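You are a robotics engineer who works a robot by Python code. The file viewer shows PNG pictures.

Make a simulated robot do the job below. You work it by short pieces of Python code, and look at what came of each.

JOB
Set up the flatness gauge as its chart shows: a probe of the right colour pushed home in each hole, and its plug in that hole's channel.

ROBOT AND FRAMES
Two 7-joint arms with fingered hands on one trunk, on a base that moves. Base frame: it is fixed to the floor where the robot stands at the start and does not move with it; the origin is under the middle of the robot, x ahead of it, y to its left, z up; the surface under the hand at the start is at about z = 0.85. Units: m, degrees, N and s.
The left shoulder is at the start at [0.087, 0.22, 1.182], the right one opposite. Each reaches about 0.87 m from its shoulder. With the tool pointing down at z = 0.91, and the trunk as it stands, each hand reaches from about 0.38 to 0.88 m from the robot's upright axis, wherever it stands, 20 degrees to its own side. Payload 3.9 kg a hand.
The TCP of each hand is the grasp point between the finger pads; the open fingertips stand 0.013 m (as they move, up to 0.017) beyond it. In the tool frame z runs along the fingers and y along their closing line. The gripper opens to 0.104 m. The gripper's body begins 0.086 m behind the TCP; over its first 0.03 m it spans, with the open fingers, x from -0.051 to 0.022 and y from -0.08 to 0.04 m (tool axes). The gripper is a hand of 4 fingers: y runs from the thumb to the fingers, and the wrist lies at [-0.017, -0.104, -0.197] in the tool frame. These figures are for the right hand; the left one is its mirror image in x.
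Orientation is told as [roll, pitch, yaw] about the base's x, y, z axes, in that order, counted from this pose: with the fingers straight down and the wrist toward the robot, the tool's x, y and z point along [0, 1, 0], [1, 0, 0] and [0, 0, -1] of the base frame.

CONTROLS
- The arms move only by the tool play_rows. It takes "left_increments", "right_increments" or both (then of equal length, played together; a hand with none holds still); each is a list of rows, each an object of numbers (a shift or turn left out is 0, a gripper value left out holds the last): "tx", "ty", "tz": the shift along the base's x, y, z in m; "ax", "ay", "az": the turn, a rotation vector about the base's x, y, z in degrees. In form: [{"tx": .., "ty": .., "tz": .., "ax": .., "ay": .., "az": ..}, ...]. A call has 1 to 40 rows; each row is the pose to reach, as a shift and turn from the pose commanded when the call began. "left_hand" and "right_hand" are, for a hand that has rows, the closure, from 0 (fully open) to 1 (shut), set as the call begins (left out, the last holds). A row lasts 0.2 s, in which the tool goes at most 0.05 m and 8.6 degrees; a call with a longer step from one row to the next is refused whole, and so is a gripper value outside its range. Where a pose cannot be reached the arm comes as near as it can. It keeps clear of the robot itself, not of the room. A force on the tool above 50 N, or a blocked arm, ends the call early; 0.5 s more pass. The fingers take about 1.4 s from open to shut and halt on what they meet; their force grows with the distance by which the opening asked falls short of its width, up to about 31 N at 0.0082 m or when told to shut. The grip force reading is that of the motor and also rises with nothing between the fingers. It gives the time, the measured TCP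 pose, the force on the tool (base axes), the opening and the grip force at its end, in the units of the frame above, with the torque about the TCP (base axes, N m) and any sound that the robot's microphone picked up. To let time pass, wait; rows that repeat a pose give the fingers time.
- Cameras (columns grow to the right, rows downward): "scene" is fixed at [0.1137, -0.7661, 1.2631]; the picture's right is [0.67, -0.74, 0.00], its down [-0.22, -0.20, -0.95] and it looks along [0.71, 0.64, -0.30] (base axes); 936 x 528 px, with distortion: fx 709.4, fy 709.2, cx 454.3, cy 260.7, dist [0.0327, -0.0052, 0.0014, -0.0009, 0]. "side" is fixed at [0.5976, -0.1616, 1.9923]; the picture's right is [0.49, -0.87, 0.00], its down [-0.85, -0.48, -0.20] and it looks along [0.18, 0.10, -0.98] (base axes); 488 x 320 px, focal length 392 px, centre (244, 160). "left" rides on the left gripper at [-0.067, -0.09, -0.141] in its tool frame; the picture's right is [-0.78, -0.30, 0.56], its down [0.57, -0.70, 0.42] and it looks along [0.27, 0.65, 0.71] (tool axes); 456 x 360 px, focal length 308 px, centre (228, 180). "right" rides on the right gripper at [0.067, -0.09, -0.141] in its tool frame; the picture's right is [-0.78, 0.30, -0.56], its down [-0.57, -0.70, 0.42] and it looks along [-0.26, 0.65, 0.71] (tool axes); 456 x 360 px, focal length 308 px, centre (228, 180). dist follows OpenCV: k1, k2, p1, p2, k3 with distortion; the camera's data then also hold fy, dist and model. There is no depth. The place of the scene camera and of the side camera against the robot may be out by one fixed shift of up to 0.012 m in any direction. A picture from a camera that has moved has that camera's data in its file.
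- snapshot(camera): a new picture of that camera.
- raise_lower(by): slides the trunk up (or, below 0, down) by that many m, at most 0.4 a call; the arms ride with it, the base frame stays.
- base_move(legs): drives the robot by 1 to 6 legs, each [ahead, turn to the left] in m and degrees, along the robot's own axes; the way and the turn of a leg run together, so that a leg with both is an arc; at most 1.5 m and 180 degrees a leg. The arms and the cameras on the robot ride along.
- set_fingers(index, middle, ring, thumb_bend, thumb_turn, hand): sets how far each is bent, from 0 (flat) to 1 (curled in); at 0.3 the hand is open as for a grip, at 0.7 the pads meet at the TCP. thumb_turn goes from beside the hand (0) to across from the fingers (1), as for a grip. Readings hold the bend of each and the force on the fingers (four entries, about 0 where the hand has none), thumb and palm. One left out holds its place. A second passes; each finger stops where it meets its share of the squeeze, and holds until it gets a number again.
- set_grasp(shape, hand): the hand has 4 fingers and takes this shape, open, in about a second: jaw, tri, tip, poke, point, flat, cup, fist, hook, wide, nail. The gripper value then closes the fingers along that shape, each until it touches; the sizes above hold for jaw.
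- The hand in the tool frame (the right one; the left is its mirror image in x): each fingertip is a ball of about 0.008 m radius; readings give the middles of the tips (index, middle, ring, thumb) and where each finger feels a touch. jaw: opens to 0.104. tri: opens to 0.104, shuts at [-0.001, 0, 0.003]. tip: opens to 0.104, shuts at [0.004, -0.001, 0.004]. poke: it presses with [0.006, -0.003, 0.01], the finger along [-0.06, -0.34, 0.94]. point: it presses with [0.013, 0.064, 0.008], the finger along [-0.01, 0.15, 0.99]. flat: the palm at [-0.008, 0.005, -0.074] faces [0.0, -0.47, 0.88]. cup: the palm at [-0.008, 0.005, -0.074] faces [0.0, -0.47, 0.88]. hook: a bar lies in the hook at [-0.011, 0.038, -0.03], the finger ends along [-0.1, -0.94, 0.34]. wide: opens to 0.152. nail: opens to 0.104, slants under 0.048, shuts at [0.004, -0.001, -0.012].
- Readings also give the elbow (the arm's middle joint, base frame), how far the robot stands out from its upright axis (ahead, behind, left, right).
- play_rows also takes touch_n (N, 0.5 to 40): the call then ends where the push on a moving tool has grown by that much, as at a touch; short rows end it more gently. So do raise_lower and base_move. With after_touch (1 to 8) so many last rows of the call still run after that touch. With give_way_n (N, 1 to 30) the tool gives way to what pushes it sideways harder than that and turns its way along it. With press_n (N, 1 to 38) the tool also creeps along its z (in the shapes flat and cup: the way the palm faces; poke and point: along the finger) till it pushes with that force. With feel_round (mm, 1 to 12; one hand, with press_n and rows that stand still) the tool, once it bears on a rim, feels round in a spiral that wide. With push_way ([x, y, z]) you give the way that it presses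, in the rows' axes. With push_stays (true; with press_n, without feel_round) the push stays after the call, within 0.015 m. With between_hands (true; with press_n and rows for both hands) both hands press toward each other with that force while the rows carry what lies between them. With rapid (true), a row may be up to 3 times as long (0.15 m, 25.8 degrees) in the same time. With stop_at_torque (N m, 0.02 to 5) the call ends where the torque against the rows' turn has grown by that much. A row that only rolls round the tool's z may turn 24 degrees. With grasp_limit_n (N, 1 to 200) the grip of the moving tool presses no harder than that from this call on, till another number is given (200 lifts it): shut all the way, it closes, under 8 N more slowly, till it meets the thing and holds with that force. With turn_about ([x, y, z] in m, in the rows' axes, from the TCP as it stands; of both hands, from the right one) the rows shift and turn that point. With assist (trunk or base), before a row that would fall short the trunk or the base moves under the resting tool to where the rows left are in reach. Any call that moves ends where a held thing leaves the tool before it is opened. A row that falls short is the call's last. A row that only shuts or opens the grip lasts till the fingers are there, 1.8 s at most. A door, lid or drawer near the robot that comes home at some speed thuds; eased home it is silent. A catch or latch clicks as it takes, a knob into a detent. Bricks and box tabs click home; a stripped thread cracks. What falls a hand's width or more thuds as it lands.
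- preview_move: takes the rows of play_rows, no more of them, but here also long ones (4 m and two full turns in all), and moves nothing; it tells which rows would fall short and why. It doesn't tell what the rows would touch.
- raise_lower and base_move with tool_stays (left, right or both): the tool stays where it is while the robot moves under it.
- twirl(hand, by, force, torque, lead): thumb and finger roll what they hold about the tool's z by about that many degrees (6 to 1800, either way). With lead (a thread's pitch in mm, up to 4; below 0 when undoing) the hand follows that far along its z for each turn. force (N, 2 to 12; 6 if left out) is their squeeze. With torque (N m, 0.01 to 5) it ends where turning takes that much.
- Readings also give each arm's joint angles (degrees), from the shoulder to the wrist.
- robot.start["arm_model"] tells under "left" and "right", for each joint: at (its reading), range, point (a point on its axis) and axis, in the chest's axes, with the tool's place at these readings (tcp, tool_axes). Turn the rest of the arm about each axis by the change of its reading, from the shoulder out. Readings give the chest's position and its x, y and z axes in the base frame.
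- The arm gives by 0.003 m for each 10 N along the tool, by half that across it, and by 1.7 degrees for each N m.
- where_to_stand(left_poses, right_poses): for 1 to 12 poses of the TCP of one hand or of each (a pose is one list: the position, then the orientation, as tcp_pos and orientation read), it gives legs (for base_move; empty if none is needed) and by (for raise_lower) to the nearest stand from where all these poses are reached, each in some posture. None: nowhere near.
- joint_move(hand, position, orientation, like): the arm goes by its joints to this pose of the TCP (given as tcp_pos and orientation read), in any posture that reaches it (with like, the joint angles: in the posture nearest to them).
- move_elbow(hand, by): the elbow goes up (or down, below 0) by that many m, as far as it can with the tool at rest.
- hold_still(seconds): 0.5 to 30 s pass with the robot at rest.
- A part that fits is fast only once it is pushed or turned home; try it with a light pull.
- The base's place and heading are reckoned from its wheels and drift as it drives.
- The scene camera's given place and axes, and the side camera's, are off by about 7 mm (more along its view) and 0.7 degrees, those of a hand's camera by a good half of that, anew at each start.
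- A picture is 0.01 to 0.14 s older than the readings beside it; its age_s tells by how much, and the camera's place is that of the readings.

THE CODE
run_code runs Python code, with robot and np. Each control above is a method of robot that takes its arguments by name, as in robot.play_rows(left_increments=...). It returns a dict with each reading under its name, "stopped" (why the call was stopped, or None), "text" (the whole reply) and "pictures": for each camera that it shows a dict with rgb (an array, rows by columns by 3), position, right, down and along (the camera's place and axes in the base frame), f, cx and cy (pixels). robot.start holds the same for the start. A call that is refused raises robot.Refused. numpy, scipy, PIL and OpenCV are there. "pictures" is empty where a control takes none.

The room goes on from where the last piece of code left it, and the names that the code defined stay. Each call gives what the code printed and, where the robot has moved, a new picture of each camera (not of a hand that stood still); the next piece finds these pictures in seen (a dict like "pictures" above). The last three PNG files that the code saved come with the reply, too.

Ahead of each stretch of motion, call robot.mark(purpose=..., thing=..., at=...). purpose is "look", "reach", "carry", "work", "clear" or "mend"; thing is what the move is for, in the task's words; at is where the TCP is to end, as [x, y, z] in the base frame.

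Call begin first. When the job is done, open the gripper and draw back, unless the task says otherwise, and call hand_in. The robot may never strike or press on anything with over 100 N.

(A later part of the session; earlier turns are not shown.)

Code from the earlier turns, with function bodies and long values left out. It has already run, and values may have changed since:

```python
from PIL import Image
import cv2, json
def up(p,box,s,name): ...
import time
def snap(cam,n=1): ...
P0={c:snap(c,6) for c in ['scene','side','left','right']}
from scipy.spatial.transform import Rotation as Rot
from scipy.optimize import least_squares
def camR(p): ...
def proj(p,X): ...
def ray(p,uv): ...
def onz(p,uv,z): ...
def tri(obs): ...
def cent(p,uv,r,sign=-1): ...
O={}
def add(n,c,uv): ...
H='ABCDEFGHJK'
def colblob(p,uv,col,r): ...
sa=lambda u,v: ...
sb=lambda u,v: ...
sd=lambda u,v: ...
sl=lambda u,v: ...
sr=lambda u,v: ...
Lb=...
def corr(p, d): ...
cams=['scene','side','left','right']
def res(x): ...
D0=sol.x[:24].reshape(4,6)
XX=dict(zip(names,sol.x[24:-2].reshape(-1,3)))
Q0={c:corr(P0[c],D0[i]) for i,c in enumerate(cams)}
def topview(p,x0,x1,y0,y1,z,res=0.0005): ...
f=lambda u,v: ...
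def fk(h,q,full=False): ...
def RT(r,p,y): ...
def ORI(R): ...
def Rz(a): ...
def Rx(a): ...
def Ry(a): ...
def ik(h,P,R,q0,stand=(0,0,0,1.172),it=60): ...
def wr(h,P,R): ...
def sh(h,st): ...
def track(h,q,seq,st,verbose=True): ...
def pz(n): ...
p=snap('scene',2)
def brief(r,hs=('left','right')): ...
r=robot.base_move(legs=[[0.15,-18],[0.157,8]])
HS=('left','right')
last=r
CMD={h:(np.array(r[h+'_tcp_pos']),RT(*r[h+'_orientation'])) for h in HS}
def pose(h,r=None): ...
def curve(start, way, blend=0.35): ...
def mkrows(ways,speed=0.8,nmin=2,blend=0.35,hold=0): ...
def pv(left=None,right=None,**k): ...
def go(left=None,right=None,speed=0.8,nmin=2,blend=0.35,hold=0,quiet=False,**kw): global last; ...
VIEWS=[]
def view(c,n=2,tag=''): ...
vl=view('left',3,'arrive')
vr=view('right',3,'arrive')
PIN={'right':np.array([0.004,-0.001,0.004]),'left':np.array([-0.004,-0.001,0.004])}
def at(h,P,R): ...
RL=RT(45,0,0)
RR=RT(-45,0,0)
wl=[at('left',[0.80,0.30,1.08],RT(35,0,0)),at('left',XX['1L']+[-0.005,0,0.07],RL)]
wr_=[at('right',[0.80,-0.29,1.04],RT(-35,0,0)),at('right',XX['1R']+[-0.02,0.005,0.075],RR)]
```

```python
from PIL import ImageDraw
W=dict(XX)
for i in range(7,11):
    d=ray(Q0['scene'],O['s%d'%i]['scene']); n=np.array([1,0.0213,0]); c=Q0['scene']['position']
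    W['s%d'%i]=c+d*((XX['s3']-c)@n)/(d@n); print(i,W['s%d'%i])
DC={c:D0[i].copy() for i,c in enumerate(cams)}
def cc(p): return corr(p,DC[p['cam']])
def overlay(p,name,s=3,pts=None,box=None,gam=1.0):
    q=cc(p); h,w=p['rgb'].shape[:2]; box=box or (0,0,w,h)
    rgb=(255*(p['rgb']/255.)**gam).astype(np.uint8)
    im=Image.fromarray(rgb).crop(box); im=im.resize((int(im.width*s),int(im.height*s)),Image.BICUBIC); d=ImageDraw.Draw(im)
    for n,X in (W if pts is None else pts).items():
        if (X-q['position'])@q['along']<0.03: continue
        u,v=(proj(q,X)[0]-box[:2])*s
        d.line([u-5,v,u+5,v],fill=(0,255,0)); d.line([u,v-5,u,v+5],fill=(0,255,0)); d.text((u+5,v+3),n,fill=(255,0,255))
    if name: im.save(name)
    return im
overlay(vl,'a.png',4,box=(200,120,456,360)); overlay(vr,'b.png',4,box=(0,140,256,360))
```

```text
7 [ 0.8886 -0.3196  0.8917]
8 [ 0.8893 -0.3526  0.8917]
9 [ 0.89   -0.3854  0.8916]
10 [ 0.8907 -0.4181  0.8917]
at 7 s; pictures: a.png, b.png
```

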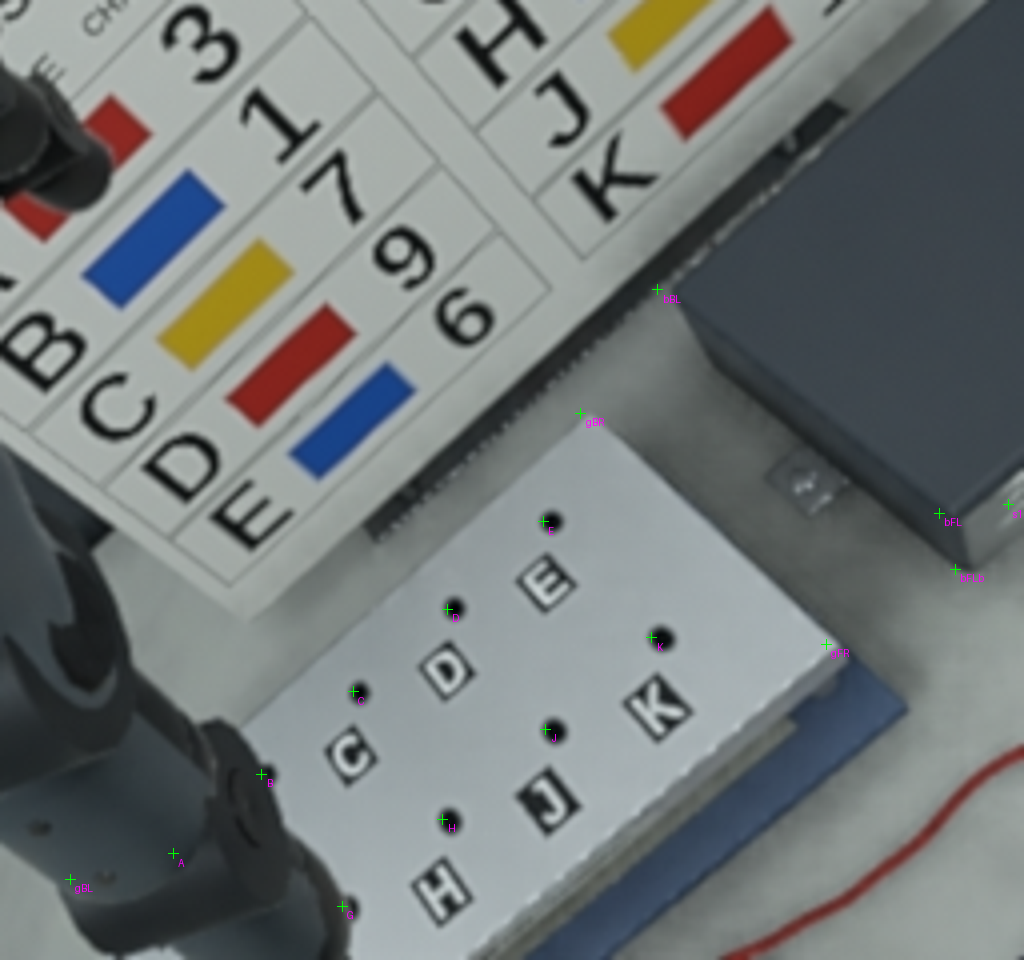

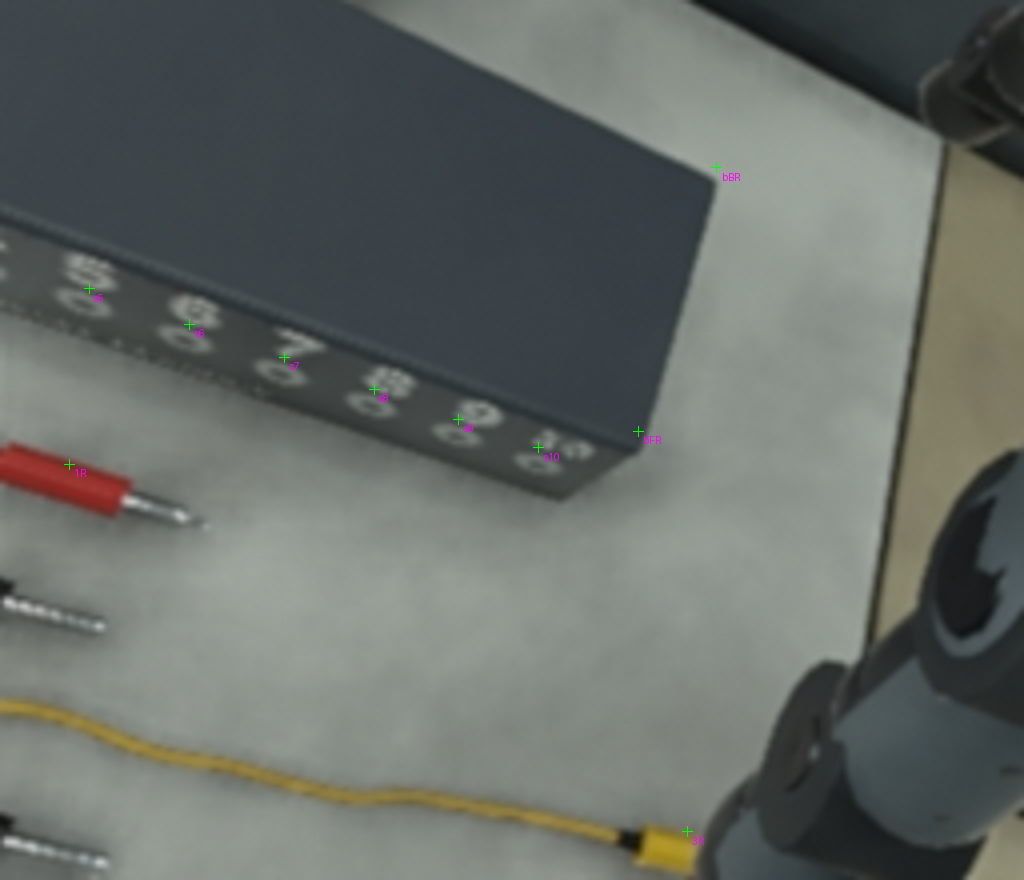

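```python
for n,(u,v) in dict(C=(360,692),D=(454,608),E=(551,521),H=(450,821),J=(554,731),K=(662,638)).items(): vl['obs'][n]=cent(vl,(200+u/4,120+v/4),4.5)
for n,(u,v) in dict(s5=(84,304),s6=(185,339),s7=(281,373),s8=(372,405),s9=(458,436),s10=(539,464)).items(): vr['obs'][n]=np.array([u/4,140+v/4])
vr['obs']['bBR']=np.array([716/4,140+181/4]); vr['obs']['1R']=np.array([62/4,140+480/4])
robot.mark(purpose='reach',thing='red probe and its plug',at=list(wr_[-1][0]))
r=go(wl,wr_,left_hand=0.68,right_hand=0.68)
print(r['left_fingertips'],r['right_fingertips'],r['left_bend'])
vl2=view('left',3,'hover1'); vr2=view('right',3,'hover1')
overlay(vl2,'a.png',3); overlay(vr2,'b.png',3)
```

```text
t 10.0 stopped: None
left tcp [0.8269, 0.3744, 0.9354] [45.0, -0.2, 0.1] F [1.1, -0.5, 0.2] T [0.0, -0.03, -0.02] w 0.0317 ff 0.0 q [-12.8, 79.0, -23.8, 118.6, 1.5, -72.9, 50.3] elb [0.4423, 0.4242, 1.1962]
right tcp [0.8199, -0.2676, 0.9406] [-45.3, -0.2, -0.1] F [-0.2, 0.7, -0.3] T [0.0, -0.02, 0.03] w 0.031 ff 0.0 q [67.7, 38.9, -95.5, 107.9, 20.6, -100.1, 68.5] elb [0.5798, -0.4442, 1.195]
  | left joints allow a turn about the tool's z of: [240.0, -180.0] / right joints allow a turn about the tool's z of: [100.0, -180.0]
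[[-0.0086, 0.0228, 0.0046], [0.0124, -0.0034, -0.0458], [0.0302, -0.0073, -0.0545], [-0.0003, -0.0249, 0.0034]] [[0.0092, 0.0231, 0.005], [-0.0118, -0.0024, -0.0457], [-0.0298, -0.0075, -0.0542], [-0.0006, -0.0243, 0.0034]] [0.58, 0.93, 0.95, 0.57, 1.0]
at 10 s; pictures: scene, right, left, side, a.png, b.png
```

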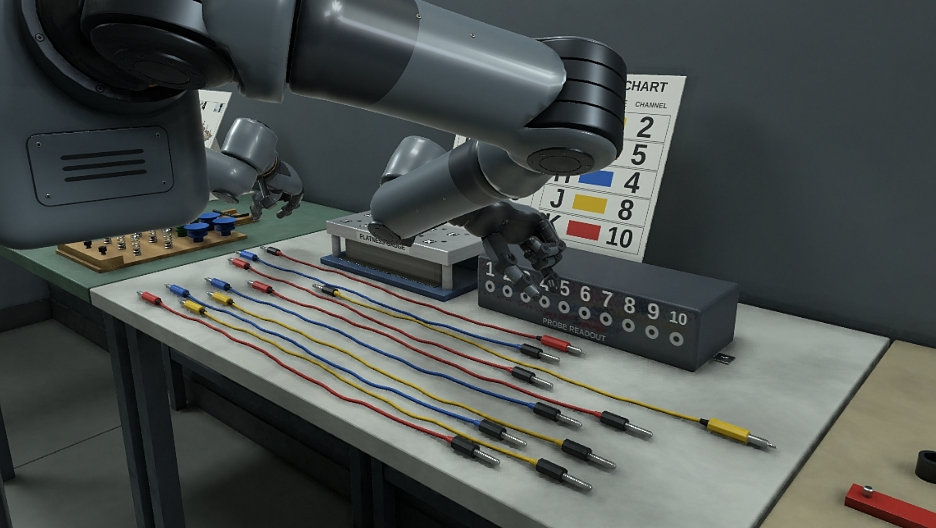

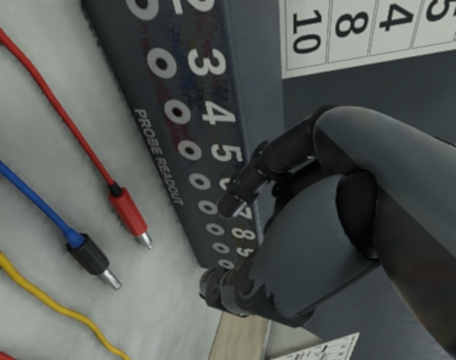

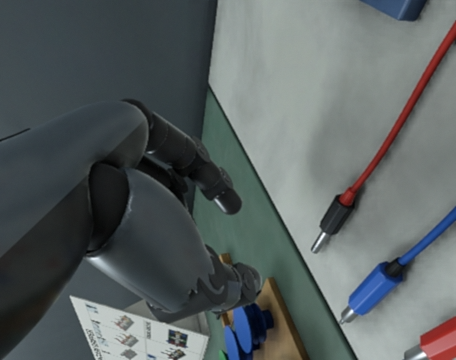

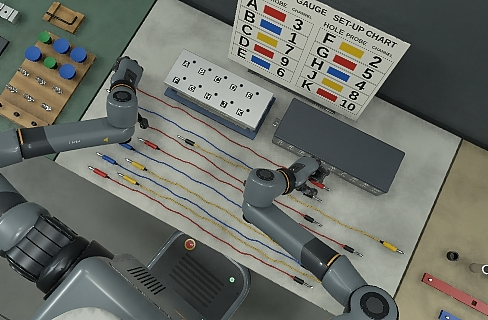

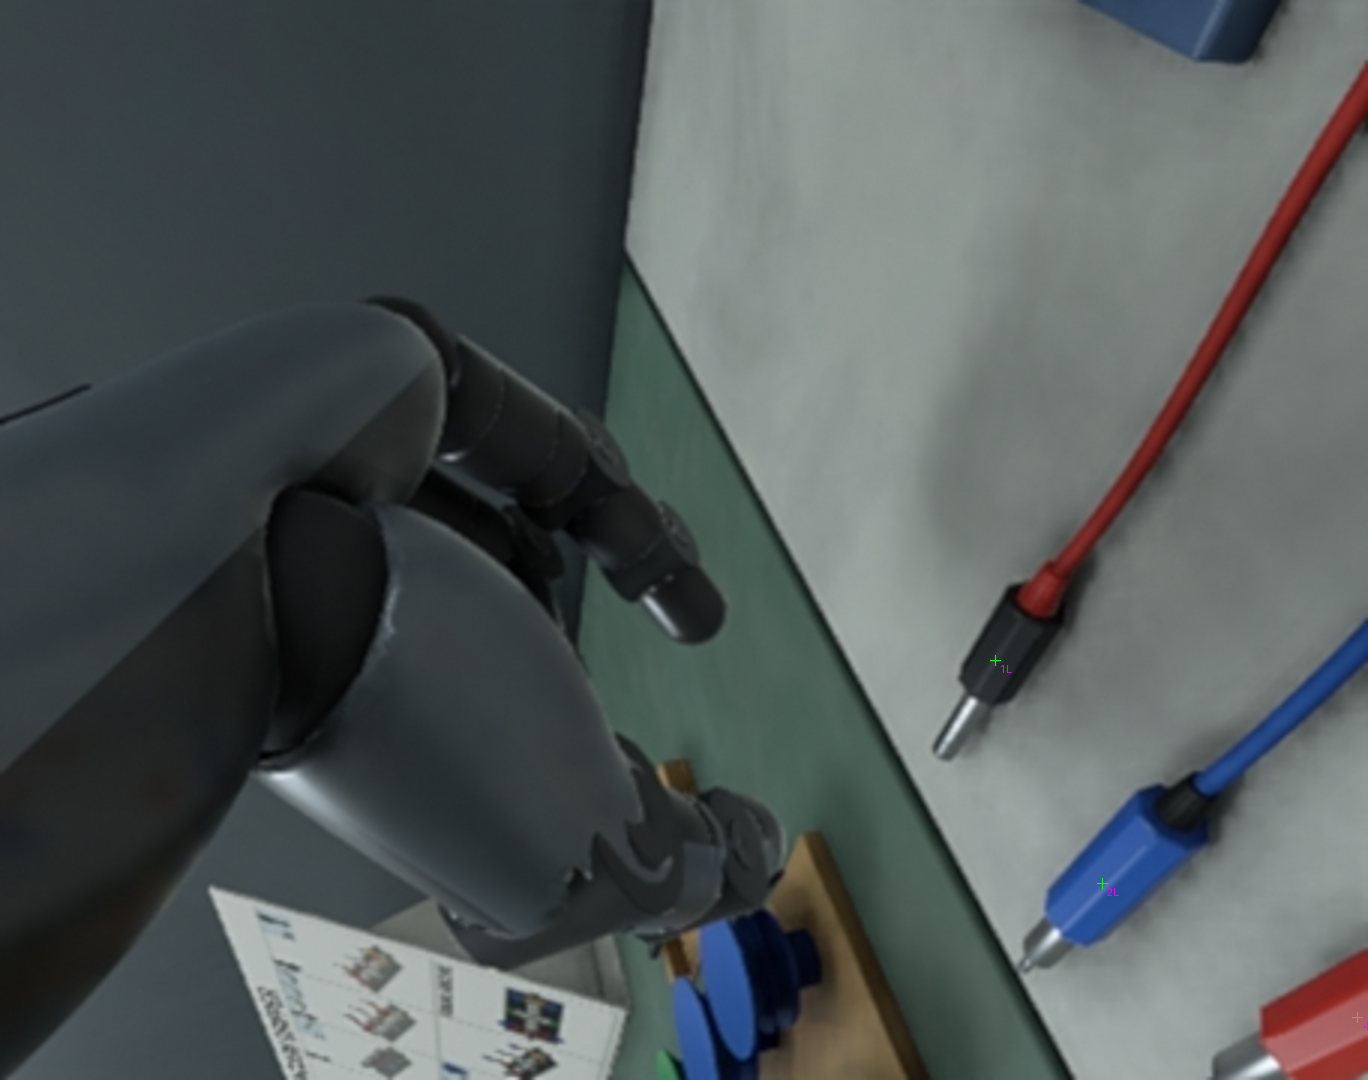

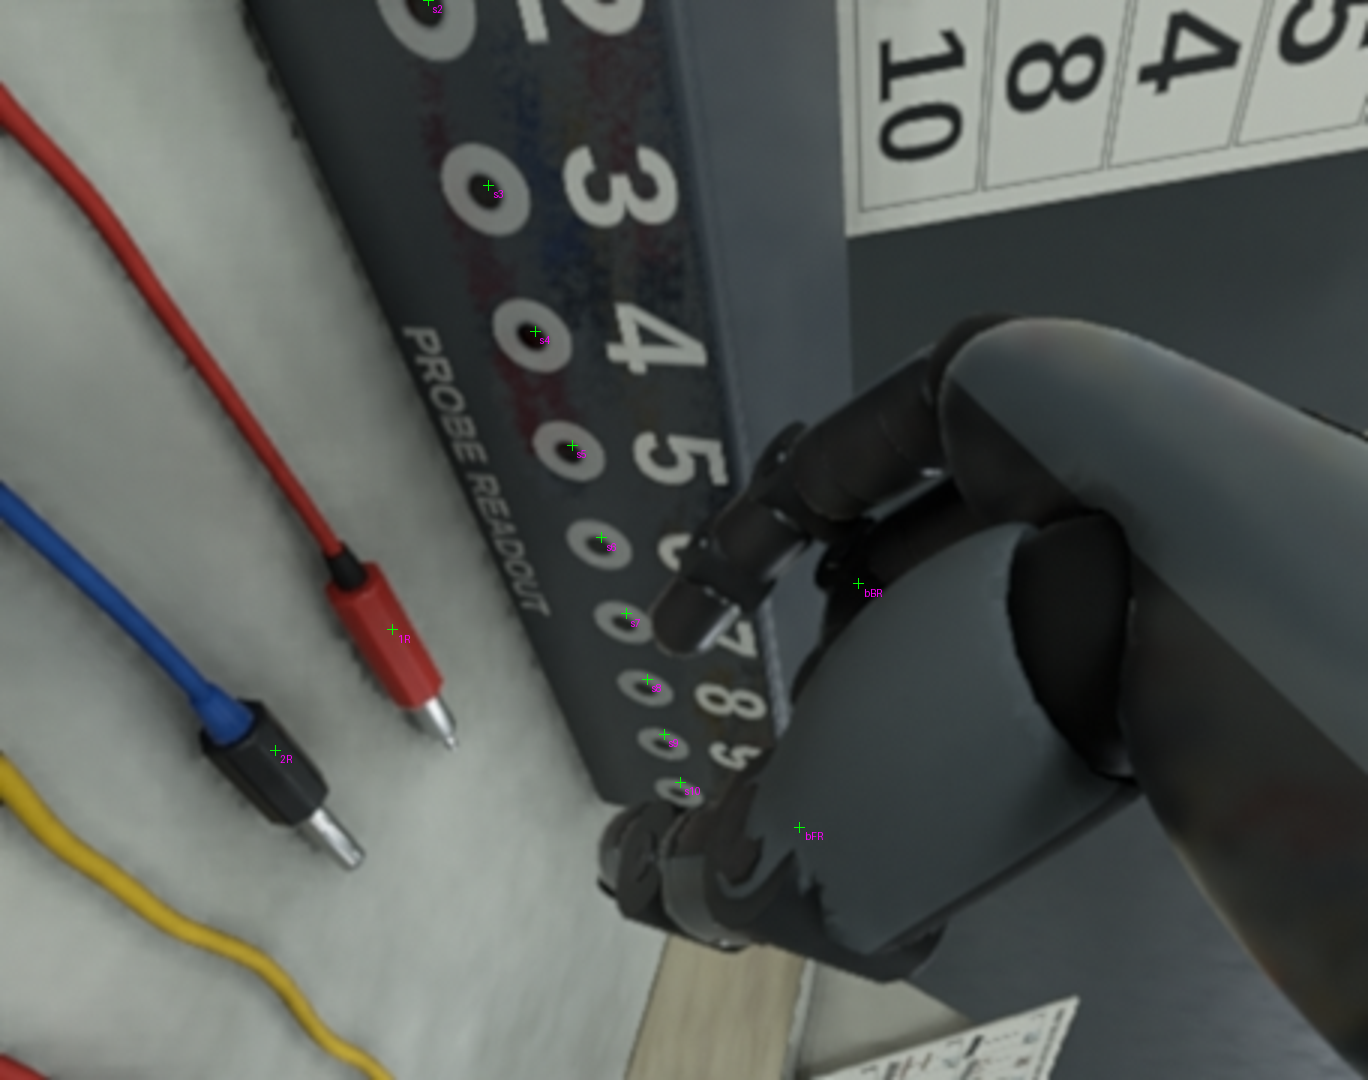

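```python
def tipsW(p,h=None):
    P,R=p['pose']; return {'t%d'%i:P+R@np.array(t) for i,t in enumerate(p['tips'])}
def circ(p,im,X,rad,box,s,col=(0,255,0)):
    q=cc(p); d=X-q['position']; L=np.linalg.norm(d); d/=L
    a=np.cross(d,[0,0,1.]);a/=np.linalg.norm(a);b=np.cross(d,a)
    uv=(proj(q,np.array([X+rad*(np.cos(t)*a+np.sin(t)*b) for t in np.linspace(0,6.283,24)]))-box[:2])*s
    dr=ImageDraw.Draw(im)
    for u,v in uv: dr.ellipse([u-1.5,v-1.5,u+1.5,v+1.5],fill=col)
vs=view('scene',3,'hover1')
ims=[]
for p,box in ((vl2,(190,160,290,330)),(vr2,(180,160,280,330))):
    im=overlay(p,None,7,pts=tipsW(p),box=box,gam=0.6)
    for k in ('t0','t3'): circ(p,im,tipsW(p)[k],0.008,box,7)
    ims.append(im)
def hcat(ims,name):
    o=Image.new('RGB',(sum(i.width for i in ims),max(i.height for i in ims))); x=0
    for i in ims: o.paste(i,(x,0)); x+=i.width
    o.save(name)
hcat(ims,'a.png')
box=(470,195,600,310); im=overlay(vs,None,10,pts=tipsW(vr2),box=box,gam=0.6)
for k in ('t0','t3'): circ(vs,im,tipsW(vr2)[k],0.008,box,10)
im.save('b.png')
hcat([overlay(vl2,None,6,box=(300,175,420,335),gam=0.7),overlay(vr2,None,6,box=(50,160,170,320),gam=0.7)],'c.png')
```

```text
at 10 s; pictures: a.png, b.png, c.png
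```

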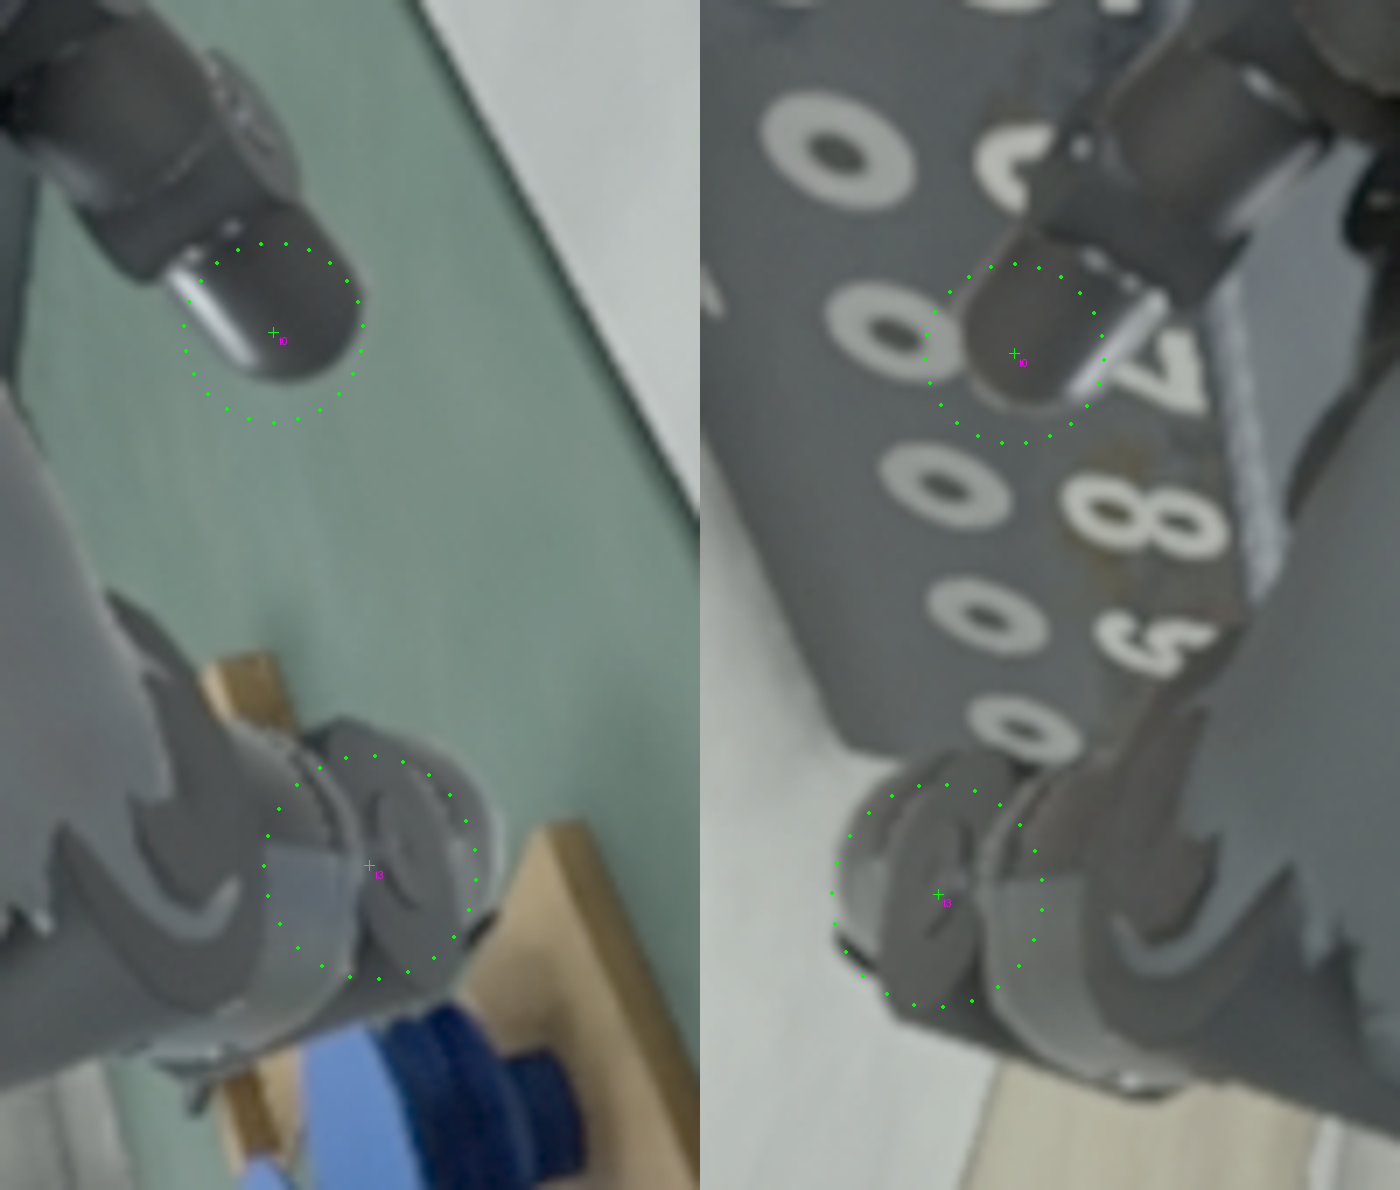

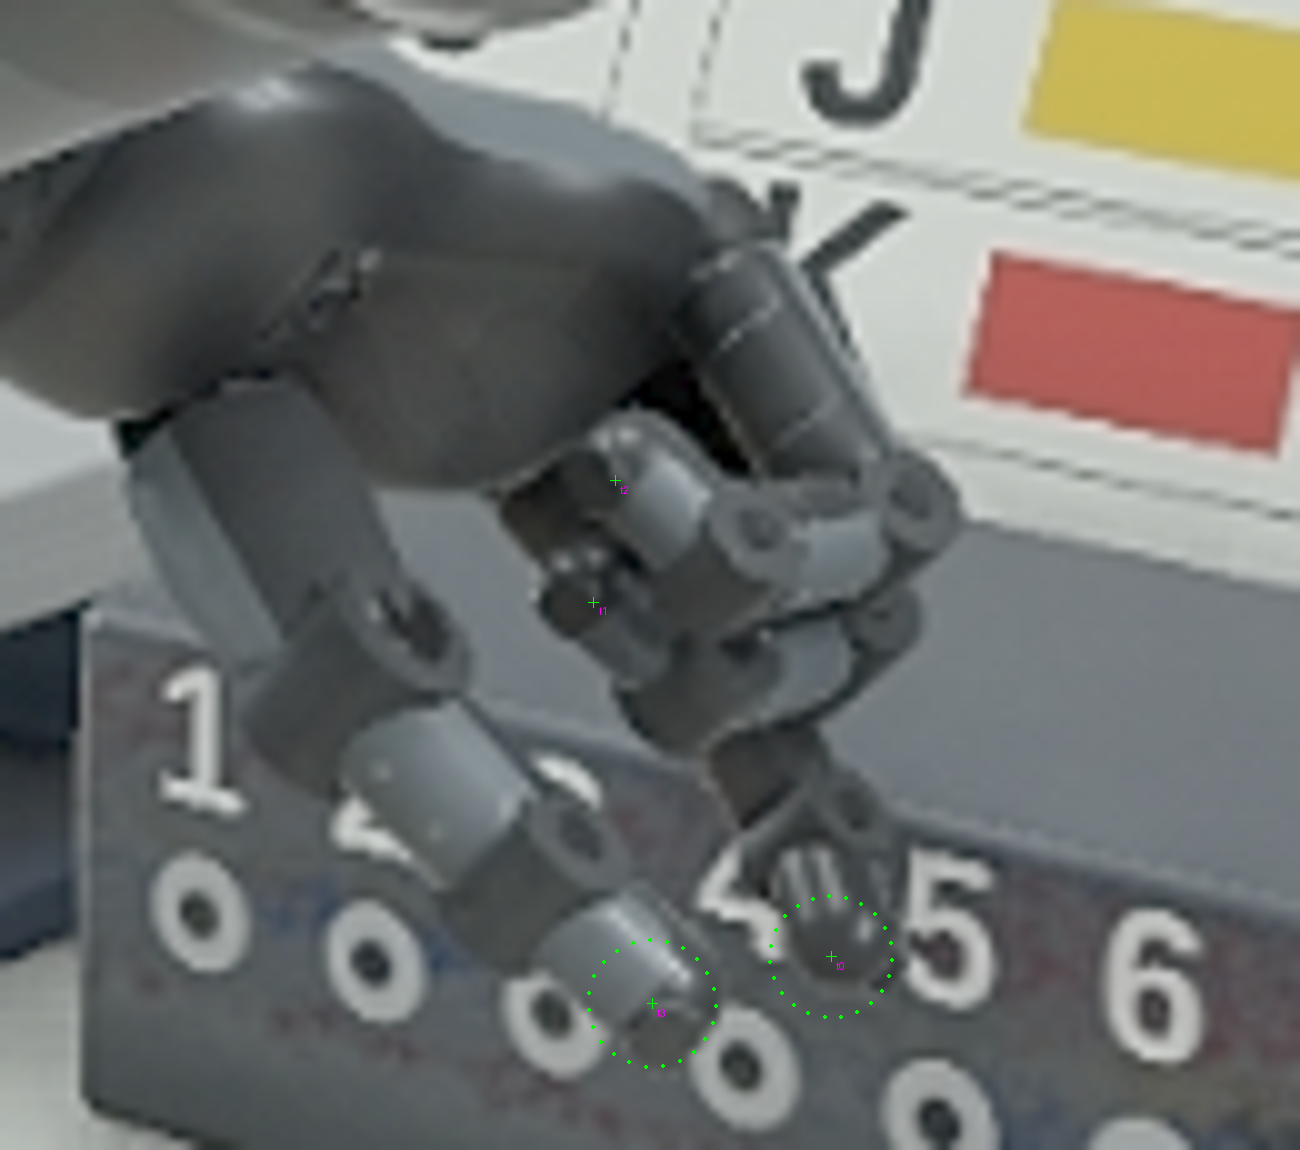

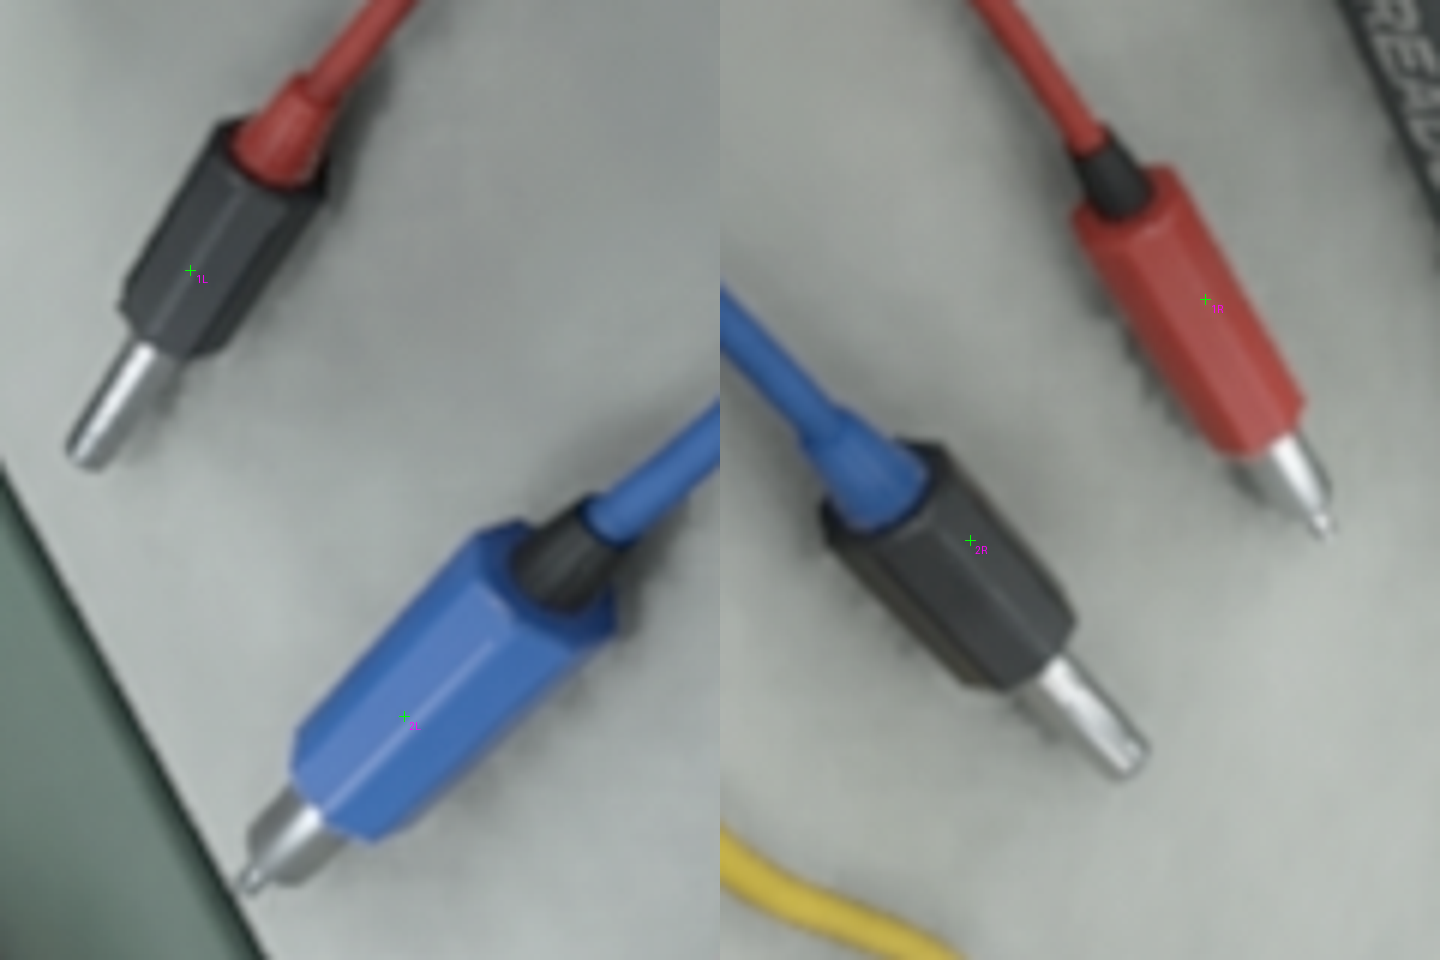

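```python
KIND={n:('probe' if ((n[-1]=='L')!=(n[:-1] in('1','3'))) else 'plug') for n in Lb}
AX={'probe':dict(rear=-0.020,front=0.020,tip=0.048,boot=-0.030),'plug':dict(rear=-0.0143,front=0.0143,tip=0.044,boot=-0.0243)}
def ringc(p,uv,r):
    # ellipse centre of the dark hole in a light ring
    g=cv2.resize(p['rgb'].mean(2).astype(np.float32),None,fx=4,fy=4,interpolation=cv2.INTER_CUBIC)
    u,v=np.array(uv)*4; R_=int(r*4); x0,y0=max(int(u)-R_,0),max(int(v)-R_,0)
    w=g[y0:int(v)+R_,x0:int(u)+R_]; th=(np.percentile(w,5)+np.percentile(w,95))/2
    n,lab=cv2.connectedComponents((w<th).astype(np.uint8)); l=lab[int(v)-y0,int(u)-x0]
    ys,xs=np.nonzero(lab==l); return np.array([(xs.mean()+x0+.5)/4,(ys.mean()+y0+.5)/4]),len(xs)/16
for n,(u,v) in dict(s3=(486,190),s4=(532,335),s5=(570,450),s6=(599,544),s8=(645,688),s9=(664,744)).items():
    c,a=ringc(vr2,(u/3,v/3),10); print(n,c*3,a); vr2['obs'][n]=c
vr2['obs']['s10']=np.array([180+(1024-700)/7,160+731/7])
vl2['obs'].update({'1L:rear':(300+275/6,175+160/6),'1L:tip':(300+88/6,175+452/6),'2L:rear':(300+548/6,175+580/6),'2L:tip':(300+247/6,175+888/6),'t0':(190+288/7,160+306/7)})
vr2['obs'].update({'1R:rear':(50+404/6,160+197/6),'1R:tip':(50+605/6,160+532/6),'2R:rear':(50+164/6,160+492/6),'2R:tip':(50+406/6,160+760/6),'t0':(180+337/7,160+336/7)})
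vs['obs']['t0']=(470+840/10,195+938/10); vs['tipsW']=tipsW(vr2)
for c in cams:
    p=P0[c]; p['cam']=c; p['tag']='start'; p['obs']={n:O[n][c] for n in O if c in O[n]}; VIEWS.append(p)
HEAD={n:(91.3 if n[-1]=='L' else -88.7) for n in Lb}
def udir(a): return np.array([np.cos(np.radians(a)),np.sin(np.radians(a)),0])
def BA(verbose=True):
    global W,DC,HEAD,BASE,ZB
    V=[p for p in VIEWS if p['obs']]
    free=[n for n in W if n not in H and not (n[0]=='s' and n[1:].isdigit())]
    ends=[n for n in free if n in KIND]
    hv=[i for i,p in enumerate(V) if p['cam'] in HS]
    def unpack(x):
        D=x[:24].reshape(4,6); b=x[24:27]; g=x[27:33]; s=x[33:38]; zb=x[38]; k=39
        X=dict(zip(free,x[k:k+3*len(free)].reshape(-1,3))); k+=3*len(free)
        hd=dict(zip(ends,x[k:k+len(ends)]*1000)); k+=len(ends)
        N=dict(zip(hv,x[k:].reshape(-1,6)))
        for i,n in enumerate(H): X[n]=g[:3]+Rz(np.degrees(g[3]))@np.array([g[4]*(i<5),-g[5]*(i%5),0])
        for i in range(10): X['s%d'%(i+1)]=s[:3]+Rz(np.degrees(s[3]))@np.array([0,-s[4]*i,0])
        return D,b,X,hd,N,zb,g,s
    def res(x,rep=False):
        D,b,X,hd,N,zb,g,s=unpack(x); r=[]
        for i,p in enumerate(V):
            q=corr(p,D[cams.index(p['cam'])]+(N[i] if i in N else 0))
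            if p['tag']=='start' and p['cam'] in HS:
                Rb=Rz(np.degrees(b[2])); q['position']=Rb@q['position']+[b[0],b[1],0]
                for a in ('right','down','along'): q[a]=Rb@q[a]
            pts=[];sg=[];tp=[]
            for n in p['obs']:
                if ':' in n: e,f_=n.split(':'); pts.append(X[e]+udir(hd[e])*AX[KIND[e]][f_]); sg.append(1.0)
                elif n in('t0','t3'):
                    sg.append(0.8); pts.append(p['tipsW'][n] if 'tipsW' in p else tipsW(p)[n]); tp.append(len(pts)-1)
                else: pts.append(X[n]); sg.append(0.2 if (n in H or n[0]=='s') else 0.5)
            e=proj(q,np.array(pts))-np.array([p['obs'][n] for n in p['obs']],float)
            if tp and p['cam'] in HS: e[tp]=proj(corr(p,D[cams.index(p['cam'])]),np.array(pts)[tp])-np.array([p['obs'][n] for n in p['obs']],float)[tp]
            if rep and p['tag']!='start': print(p['cam'],p['tag'],{n:tuple(np.round(z,1).tolist()) for n,z in zip(p['obs'],e)},np.round(N[i]*1000,1) if i in N else '')
            r+=list((e/np.array(sg)[:,None]).ravel())
        for i,c in enumerate(cams):
            s_=(0.01,0.008) if i<2 else (0.0025,0.004)
            r+=list(D[i,:3]/s_[0])+list(D[i,3:]/s_[1])
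        r+=list(b/[0.01,0.01,0.015])
        for i in N: r+=list(N[i]/([0.0004]*3+[0.0015]*3))
        for n in ends: r+=[(X[n][2]-zb)/0.0003,(hd[n]-(91.3 if n[-1]=='L' else -88.7))/2.0]
        return np.array(r)
    x0=np.r_[np.concatenate([DC[c] for c in cams]),0,0,0,W['F'],0.022,0.058,0.052,W['s1'],0.022,0.033,0.859,np.concatenate([W[n] for n in free]),[HEAD[n]/1000 for n in ends],np.zeros(6*len(hv))]
    so=least_squares(res,x0,x_scale=0.001,loss='soft_l1',f_scale=2,max_nfev=15)
    D,b,X,hd,N,zb,g,s=unpack(so.x); W.update(X); HEAD.update(hd); BASE=b; ZB=zb
    for i,c in enumerate(cams): DC[c]=D[i]
    if verbose: res(so.x,True)
    print('cost',so.cost,len(so.fun),'base',b,'zb',zb,'gauge',g,'sock',s); print(D)
t=time.time(); BA(); print(time.time()-t)
for n in Lb: print(n,KIND[n],W[n],round(HEAD[n],1))
```

```text
s3 [484.8087 191.9814] 103.25
s4 [531.5907 336.8551] 68.25
s5 [568.6338 452.6193] 49.75
s6 [598.7776 546.1388] 41.875
s8 [644.9191 689.0684] 23.75
s9 [662.9694 745.1352] 18.375
left arrive {'C': (0.1, -0.0), 'D': (0.0, 0.0), 'E': (0.0, 0.1), 'H': (-0.0, -0.1), 'J': (-0.0, -0.0), 'K': (-0.0, 0.0)} [ 0.1 -0.1  0.1  0.7  1.  -0.3]
right arrive {'s5': (0.0, -0.1), 's6': (0.2, 0.1), 's7': (0.1, 0.1), 's8': (-0.0, 0.0), 's9': (-0.2, -0.2), 's10': (-0.1, -0.0), 'bBR': (0.3, -0.1), '1R': (0.1, -0.1)} [ 0.1 -0.1  0.2  1.   1.5  0.6]
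left hover1 {'1L:rear': (0.5, -0.4), '1L:tip': (-1.0, 1.1), '2L:rear': (-0.0, 0.2), '2L:tip': (-0.3, 0.2), 't0': (-0.0, -0.0)} [-0.2  0.2 -0.  -0.7 -0.5  0.4]
right hover1 {'s3': (-0.0, -0.0), 's4': (-0.0, 0.1), 's5': (0.0, -0.1), 's6': (0.0, -0.0), 's8': (0.0, 0.0), 's9': (0.0, -0.0), 's10': (-0.1, 0.0), '1R:rear': (-0.3, 0.4), '1R:tip': (0.3, 0.2), '2R:rear': (-0.8, -0.7), '2R:tip': (1.1, 0.5), 't0': (-0.1, 0.4)} [-0.1 -0.  -0.1 -0.1 -0.5  0.2]
scene hover1 {'t0': (0.1, -0.2)} 
cost 42.11694022192643 423 base [-0.0032  0.0022 -0.0043] zb 0.8566358310441071 gauge [0.9085 0.2087 0.93   0.0167 0.058  0.052 ] sock [ 0.8812 -0.1234  0.89    0.0167  0.033 ]
[[-0.0093  0.0149 -0.0065 -0.0007 -0.0056  0.0023]
 [-0.0043  0.0105 -0.0047  0.0009  0.0039  0.0053]
 [-0.0008  0.002   0.0007  0.0069  0.0066 -0.0003]
 [-0.0033  0.0001  0.0013  0.0049  0.0023  0.0028]]
6.43300986289978
1L plug [0.8312 0.3762 0.8566] 89.6
2L probe [0.7831 0.3859 0.8566] 91.2
3L plug [0.763  0.116  0.8567] 91.3
4L probe [0.7464 0.3535 0.8566] 91.3
5L probe [0.7    0.2136 0.8567] 91.3
6L probe [0.6622 0.2789 0.8566] 91.3
7L probe [0.6276 0.2135 0.8566] 91.3
8L probe [0.6013 0.2994 0.8566] 91.3
9L probe [0.58   0.212  0.8566] 91.3
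10L probe [0.5554 0.3008 0.8566] 91.3
1R probe [ 0.836  -0.2753  0.8566] -89.3
2R plug [ 0.7952 -0.2658  0.8566] -88.7
3R probe [ 0.7753 -0.534   0.8567] -88.7
4R plug [ 0.7336 -0.2989  0.8567] -88.7
5R plug [ 0.7129 -0.4365  0.8566] -88.7
6R plug [ 0.6797 -0.3721  0.8567] -88.7
7R plug [ 0.638  -0.4379  0.8566] -88.7
8R plug [ 0.611  -0.351   0.8566] -88.7
9R plug [ 0.5927 -0.4391  0.8566] -88.7
10R plug [ 0.5671 -0.352   0.8567] -88.7
at 10 s; pictures: none, as the robot has not moved
```

```python
def toolcam(p):
    q=cc(p); P,R=p['pose']; o=dict(q); o['position']=R.T@(q['position']-P)
    for a in ('right','down','along'): o[a]=R.T@q[a]
    return o
tc=toolcam(vl2)
for nm,uv in dict(MCP=(435,345),PIP=(600,442),DIP=(680,535)).items():
    for x in (-0.018,-0.021):
        d=ray(tc,np.array(uv)/3); print(nm,tc['position']+d*(x-tc['position'][0])/d[0])
# right hand joints from the scene camera
P,R=vr2['pose']; q=cc(vs); ts=dict(q); ts['position']=R.T@(q['position']-P)
for a in ('right','down','along'): ts[a]=R.T@q[a]
for nm,uv,x in [('ringPIP',(925,505),-0.044),('ringDIP',(760,530),-0.041),('ringMCP',(740,205),-0.046),('thIP',(572,832),-0.011),('thMCP',(415,625),-0.013),('idxDIP',(852,805),0.002)]:
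    d=ray(ts,(470+uv[0]/10,195+uv[1]/10)); print(nm,ts['position']+d*(x-ts['position'][0])/d[0])
```

```text
MCP [-0.018   0.0277 -0.0752]
MCP [-0.021   0.0201 -0.0794]
PIP [-0.018   0.0406 -0.0312]
PIP [-0.021   0.0321 -0.0382]
DIP [-0.018   0.0281 -0.0107]
DIP [-0.021   0.0204 -0.019 ]
ringPIP [-0.044   0.0203 -0.0303]
ringDIP [-0.041  -0.0076 -0.0358]
ringMCP [-0.046   0.0221 -0.0769]
thIP [-0.011  -0.0357 -0.0166]
thMCP [-0.013  -0.0409 -0.0488]
idxDIP [ 0.002   0.0318 -0.009 ]
at 10 s; pictures: none, as the robot has not moved
```

```python
ZT=0.850
RI,RTH=0.0067,0.0093
def mir(h,v): return np.array(v,float)*([1,1,1] if h=='right' else [-1,1,1])
def tipsat(h,w):
    k=(w-0.013)/0.018
    I=np.array([0.0079,0.0138,0.0045])+k*np.array([0.001,0.0092,0.0003]); T=np.array([-0.0002,-0.0150,0.0032])+k*np.array([0,-0.0096,0.0002])
    return mir(h,I),mir(h,T)
def frame(y,z):
    y=y/np.linalg.norm(y); z=z-y*(z@y); z/=np.linalg.norm(z); return np.array([np.cross(y,z),y,z]).T
def pick_pose(h,X,head,back,a=45,slope=4,dz=0.0,w=0.024,side=0.0):
    I,T=tipsat(h,0.0135); Ft=frame(I-T,np.array([0,0,1.])); M=T+0.55*(I-T)
    d=udir(head); n=np.cross(d,[0,0,1.]); n*=np.sign(n[0]); s=np.radians(slope)
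    y=n*np.cos(s)-np.array([0,0,np.sin(s)]); upv=n*np.sin(s)+np.array([0,0,np.cos(s)])
    R=frame(y,np.sin(np.radians(a))*d-np.cos(np.radians(a))*upv)@Ft.T
    P=np.array(X)-d*back+n*side-R@M
    Io,To=tipsat(h,w); low=min((P+R@Io)[2]-RI,(P+R@To)[2]-RTH)
    P[2]+=ZT+dz-low
    return P,R
def tipinfo(h,r=None):
    r=r or last; P,R=pose(h,r); t=np.array(r[h+'_fingertips']); print(h,'index',P+R@t[0],'thumb',P+R@t[3],'tool',t[0],t[3],'forces',r[h+'_finger forces'],{k:v for k,v in r.items() if k.startswith(h) and 'touch' in k})
P,R=pick_pose('right',W['1R'],HEAD['1R'],0.007,slope=1.5,side=-0.002)
print(P,ORI(R))
for nm,v in dict(PIP=[0.012,0.036,-0.033],MCP=[0.012,0.026,-0.077],cam=[0.067,-0.09,-0.141],ringPIP=[-0.035,0.022,-0.030],thIP=[0,-0.032,-0.017]).items(): print(nm,P+R@np.array(v))
robot.mark(purpose='reach',thing='red probe',at=list(P))
r=go(right=[(P+[-0.002,0,0.035],R),(P+[0,0,0.010],R)],right_hand=0.75,speed=0.5)
r=go(right=[(P+[0,0,-0.001],R)],touch_n=2.0,nmin=4)
tipinfo('right')
v=view('right',2,'pick1'); overlay(v,'a.png',3,gam=0.7)
```

```text
[ 0.8319 -0.2684  0.8655] [-43.8749 -11.1134  -8.6625]
PIP [ 0.8686 -0.2421  0.8877]
MCP [ 0.8575 -0.2095  0.9169]
cam [ 0.7561 -0.1091  0.9024]
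ringPIP [ 0.8438 -0.2747  0.9148]
thIP [ 0.8003 -0.2516  0.8714]
t 11.6 stopped: None
right tcp [0.8308, -0.2657, 0.8749] [-43.9, -11.2, -8.5] F [0.0, 0.2, -0.2] T [-0.01, 0.0, -0.01] w 0.0239 ff 0.0 q [62.3, 29.7, -100.3, 93.5, 12.6, -101.2, 83.1] elb [0.5807, -0.4122, 1.152]
  | right joints allow a turn about the tool's z of: [30.0, -170.0]
t 12.7 stopped: None
right tcp [0.8309, -0.2693, 0.866] [-43.9, -11.1, -8.5] F [-0.1, -0.9, 0.8] T [-0.07, 0.01, -0.01] w 0.024 ff 0.1 q [61.5, 29.1, -100.8, 92.0, 12.1, -100.4, 83.5] elb [0.582, -0.4096, 1.1434]
  | right joints allow a turn about the tool's z of: [30.0, -160.0]
right index [ 0.8522 -0.2705  0.8603] thumb [ 0.81   -0.2696  0.8612] tool [0.0081 0.0198 0.0056] [-0.0019 -0.0212  0.0029] forces [0.0, 0.0, 0.1, 0.1, 0.9, 0.1] {'right_touch': [None, None, None, [0.0035, -0.0253, 0.012]]}
at 13 s; pictures: scene, right, side, a.png
```

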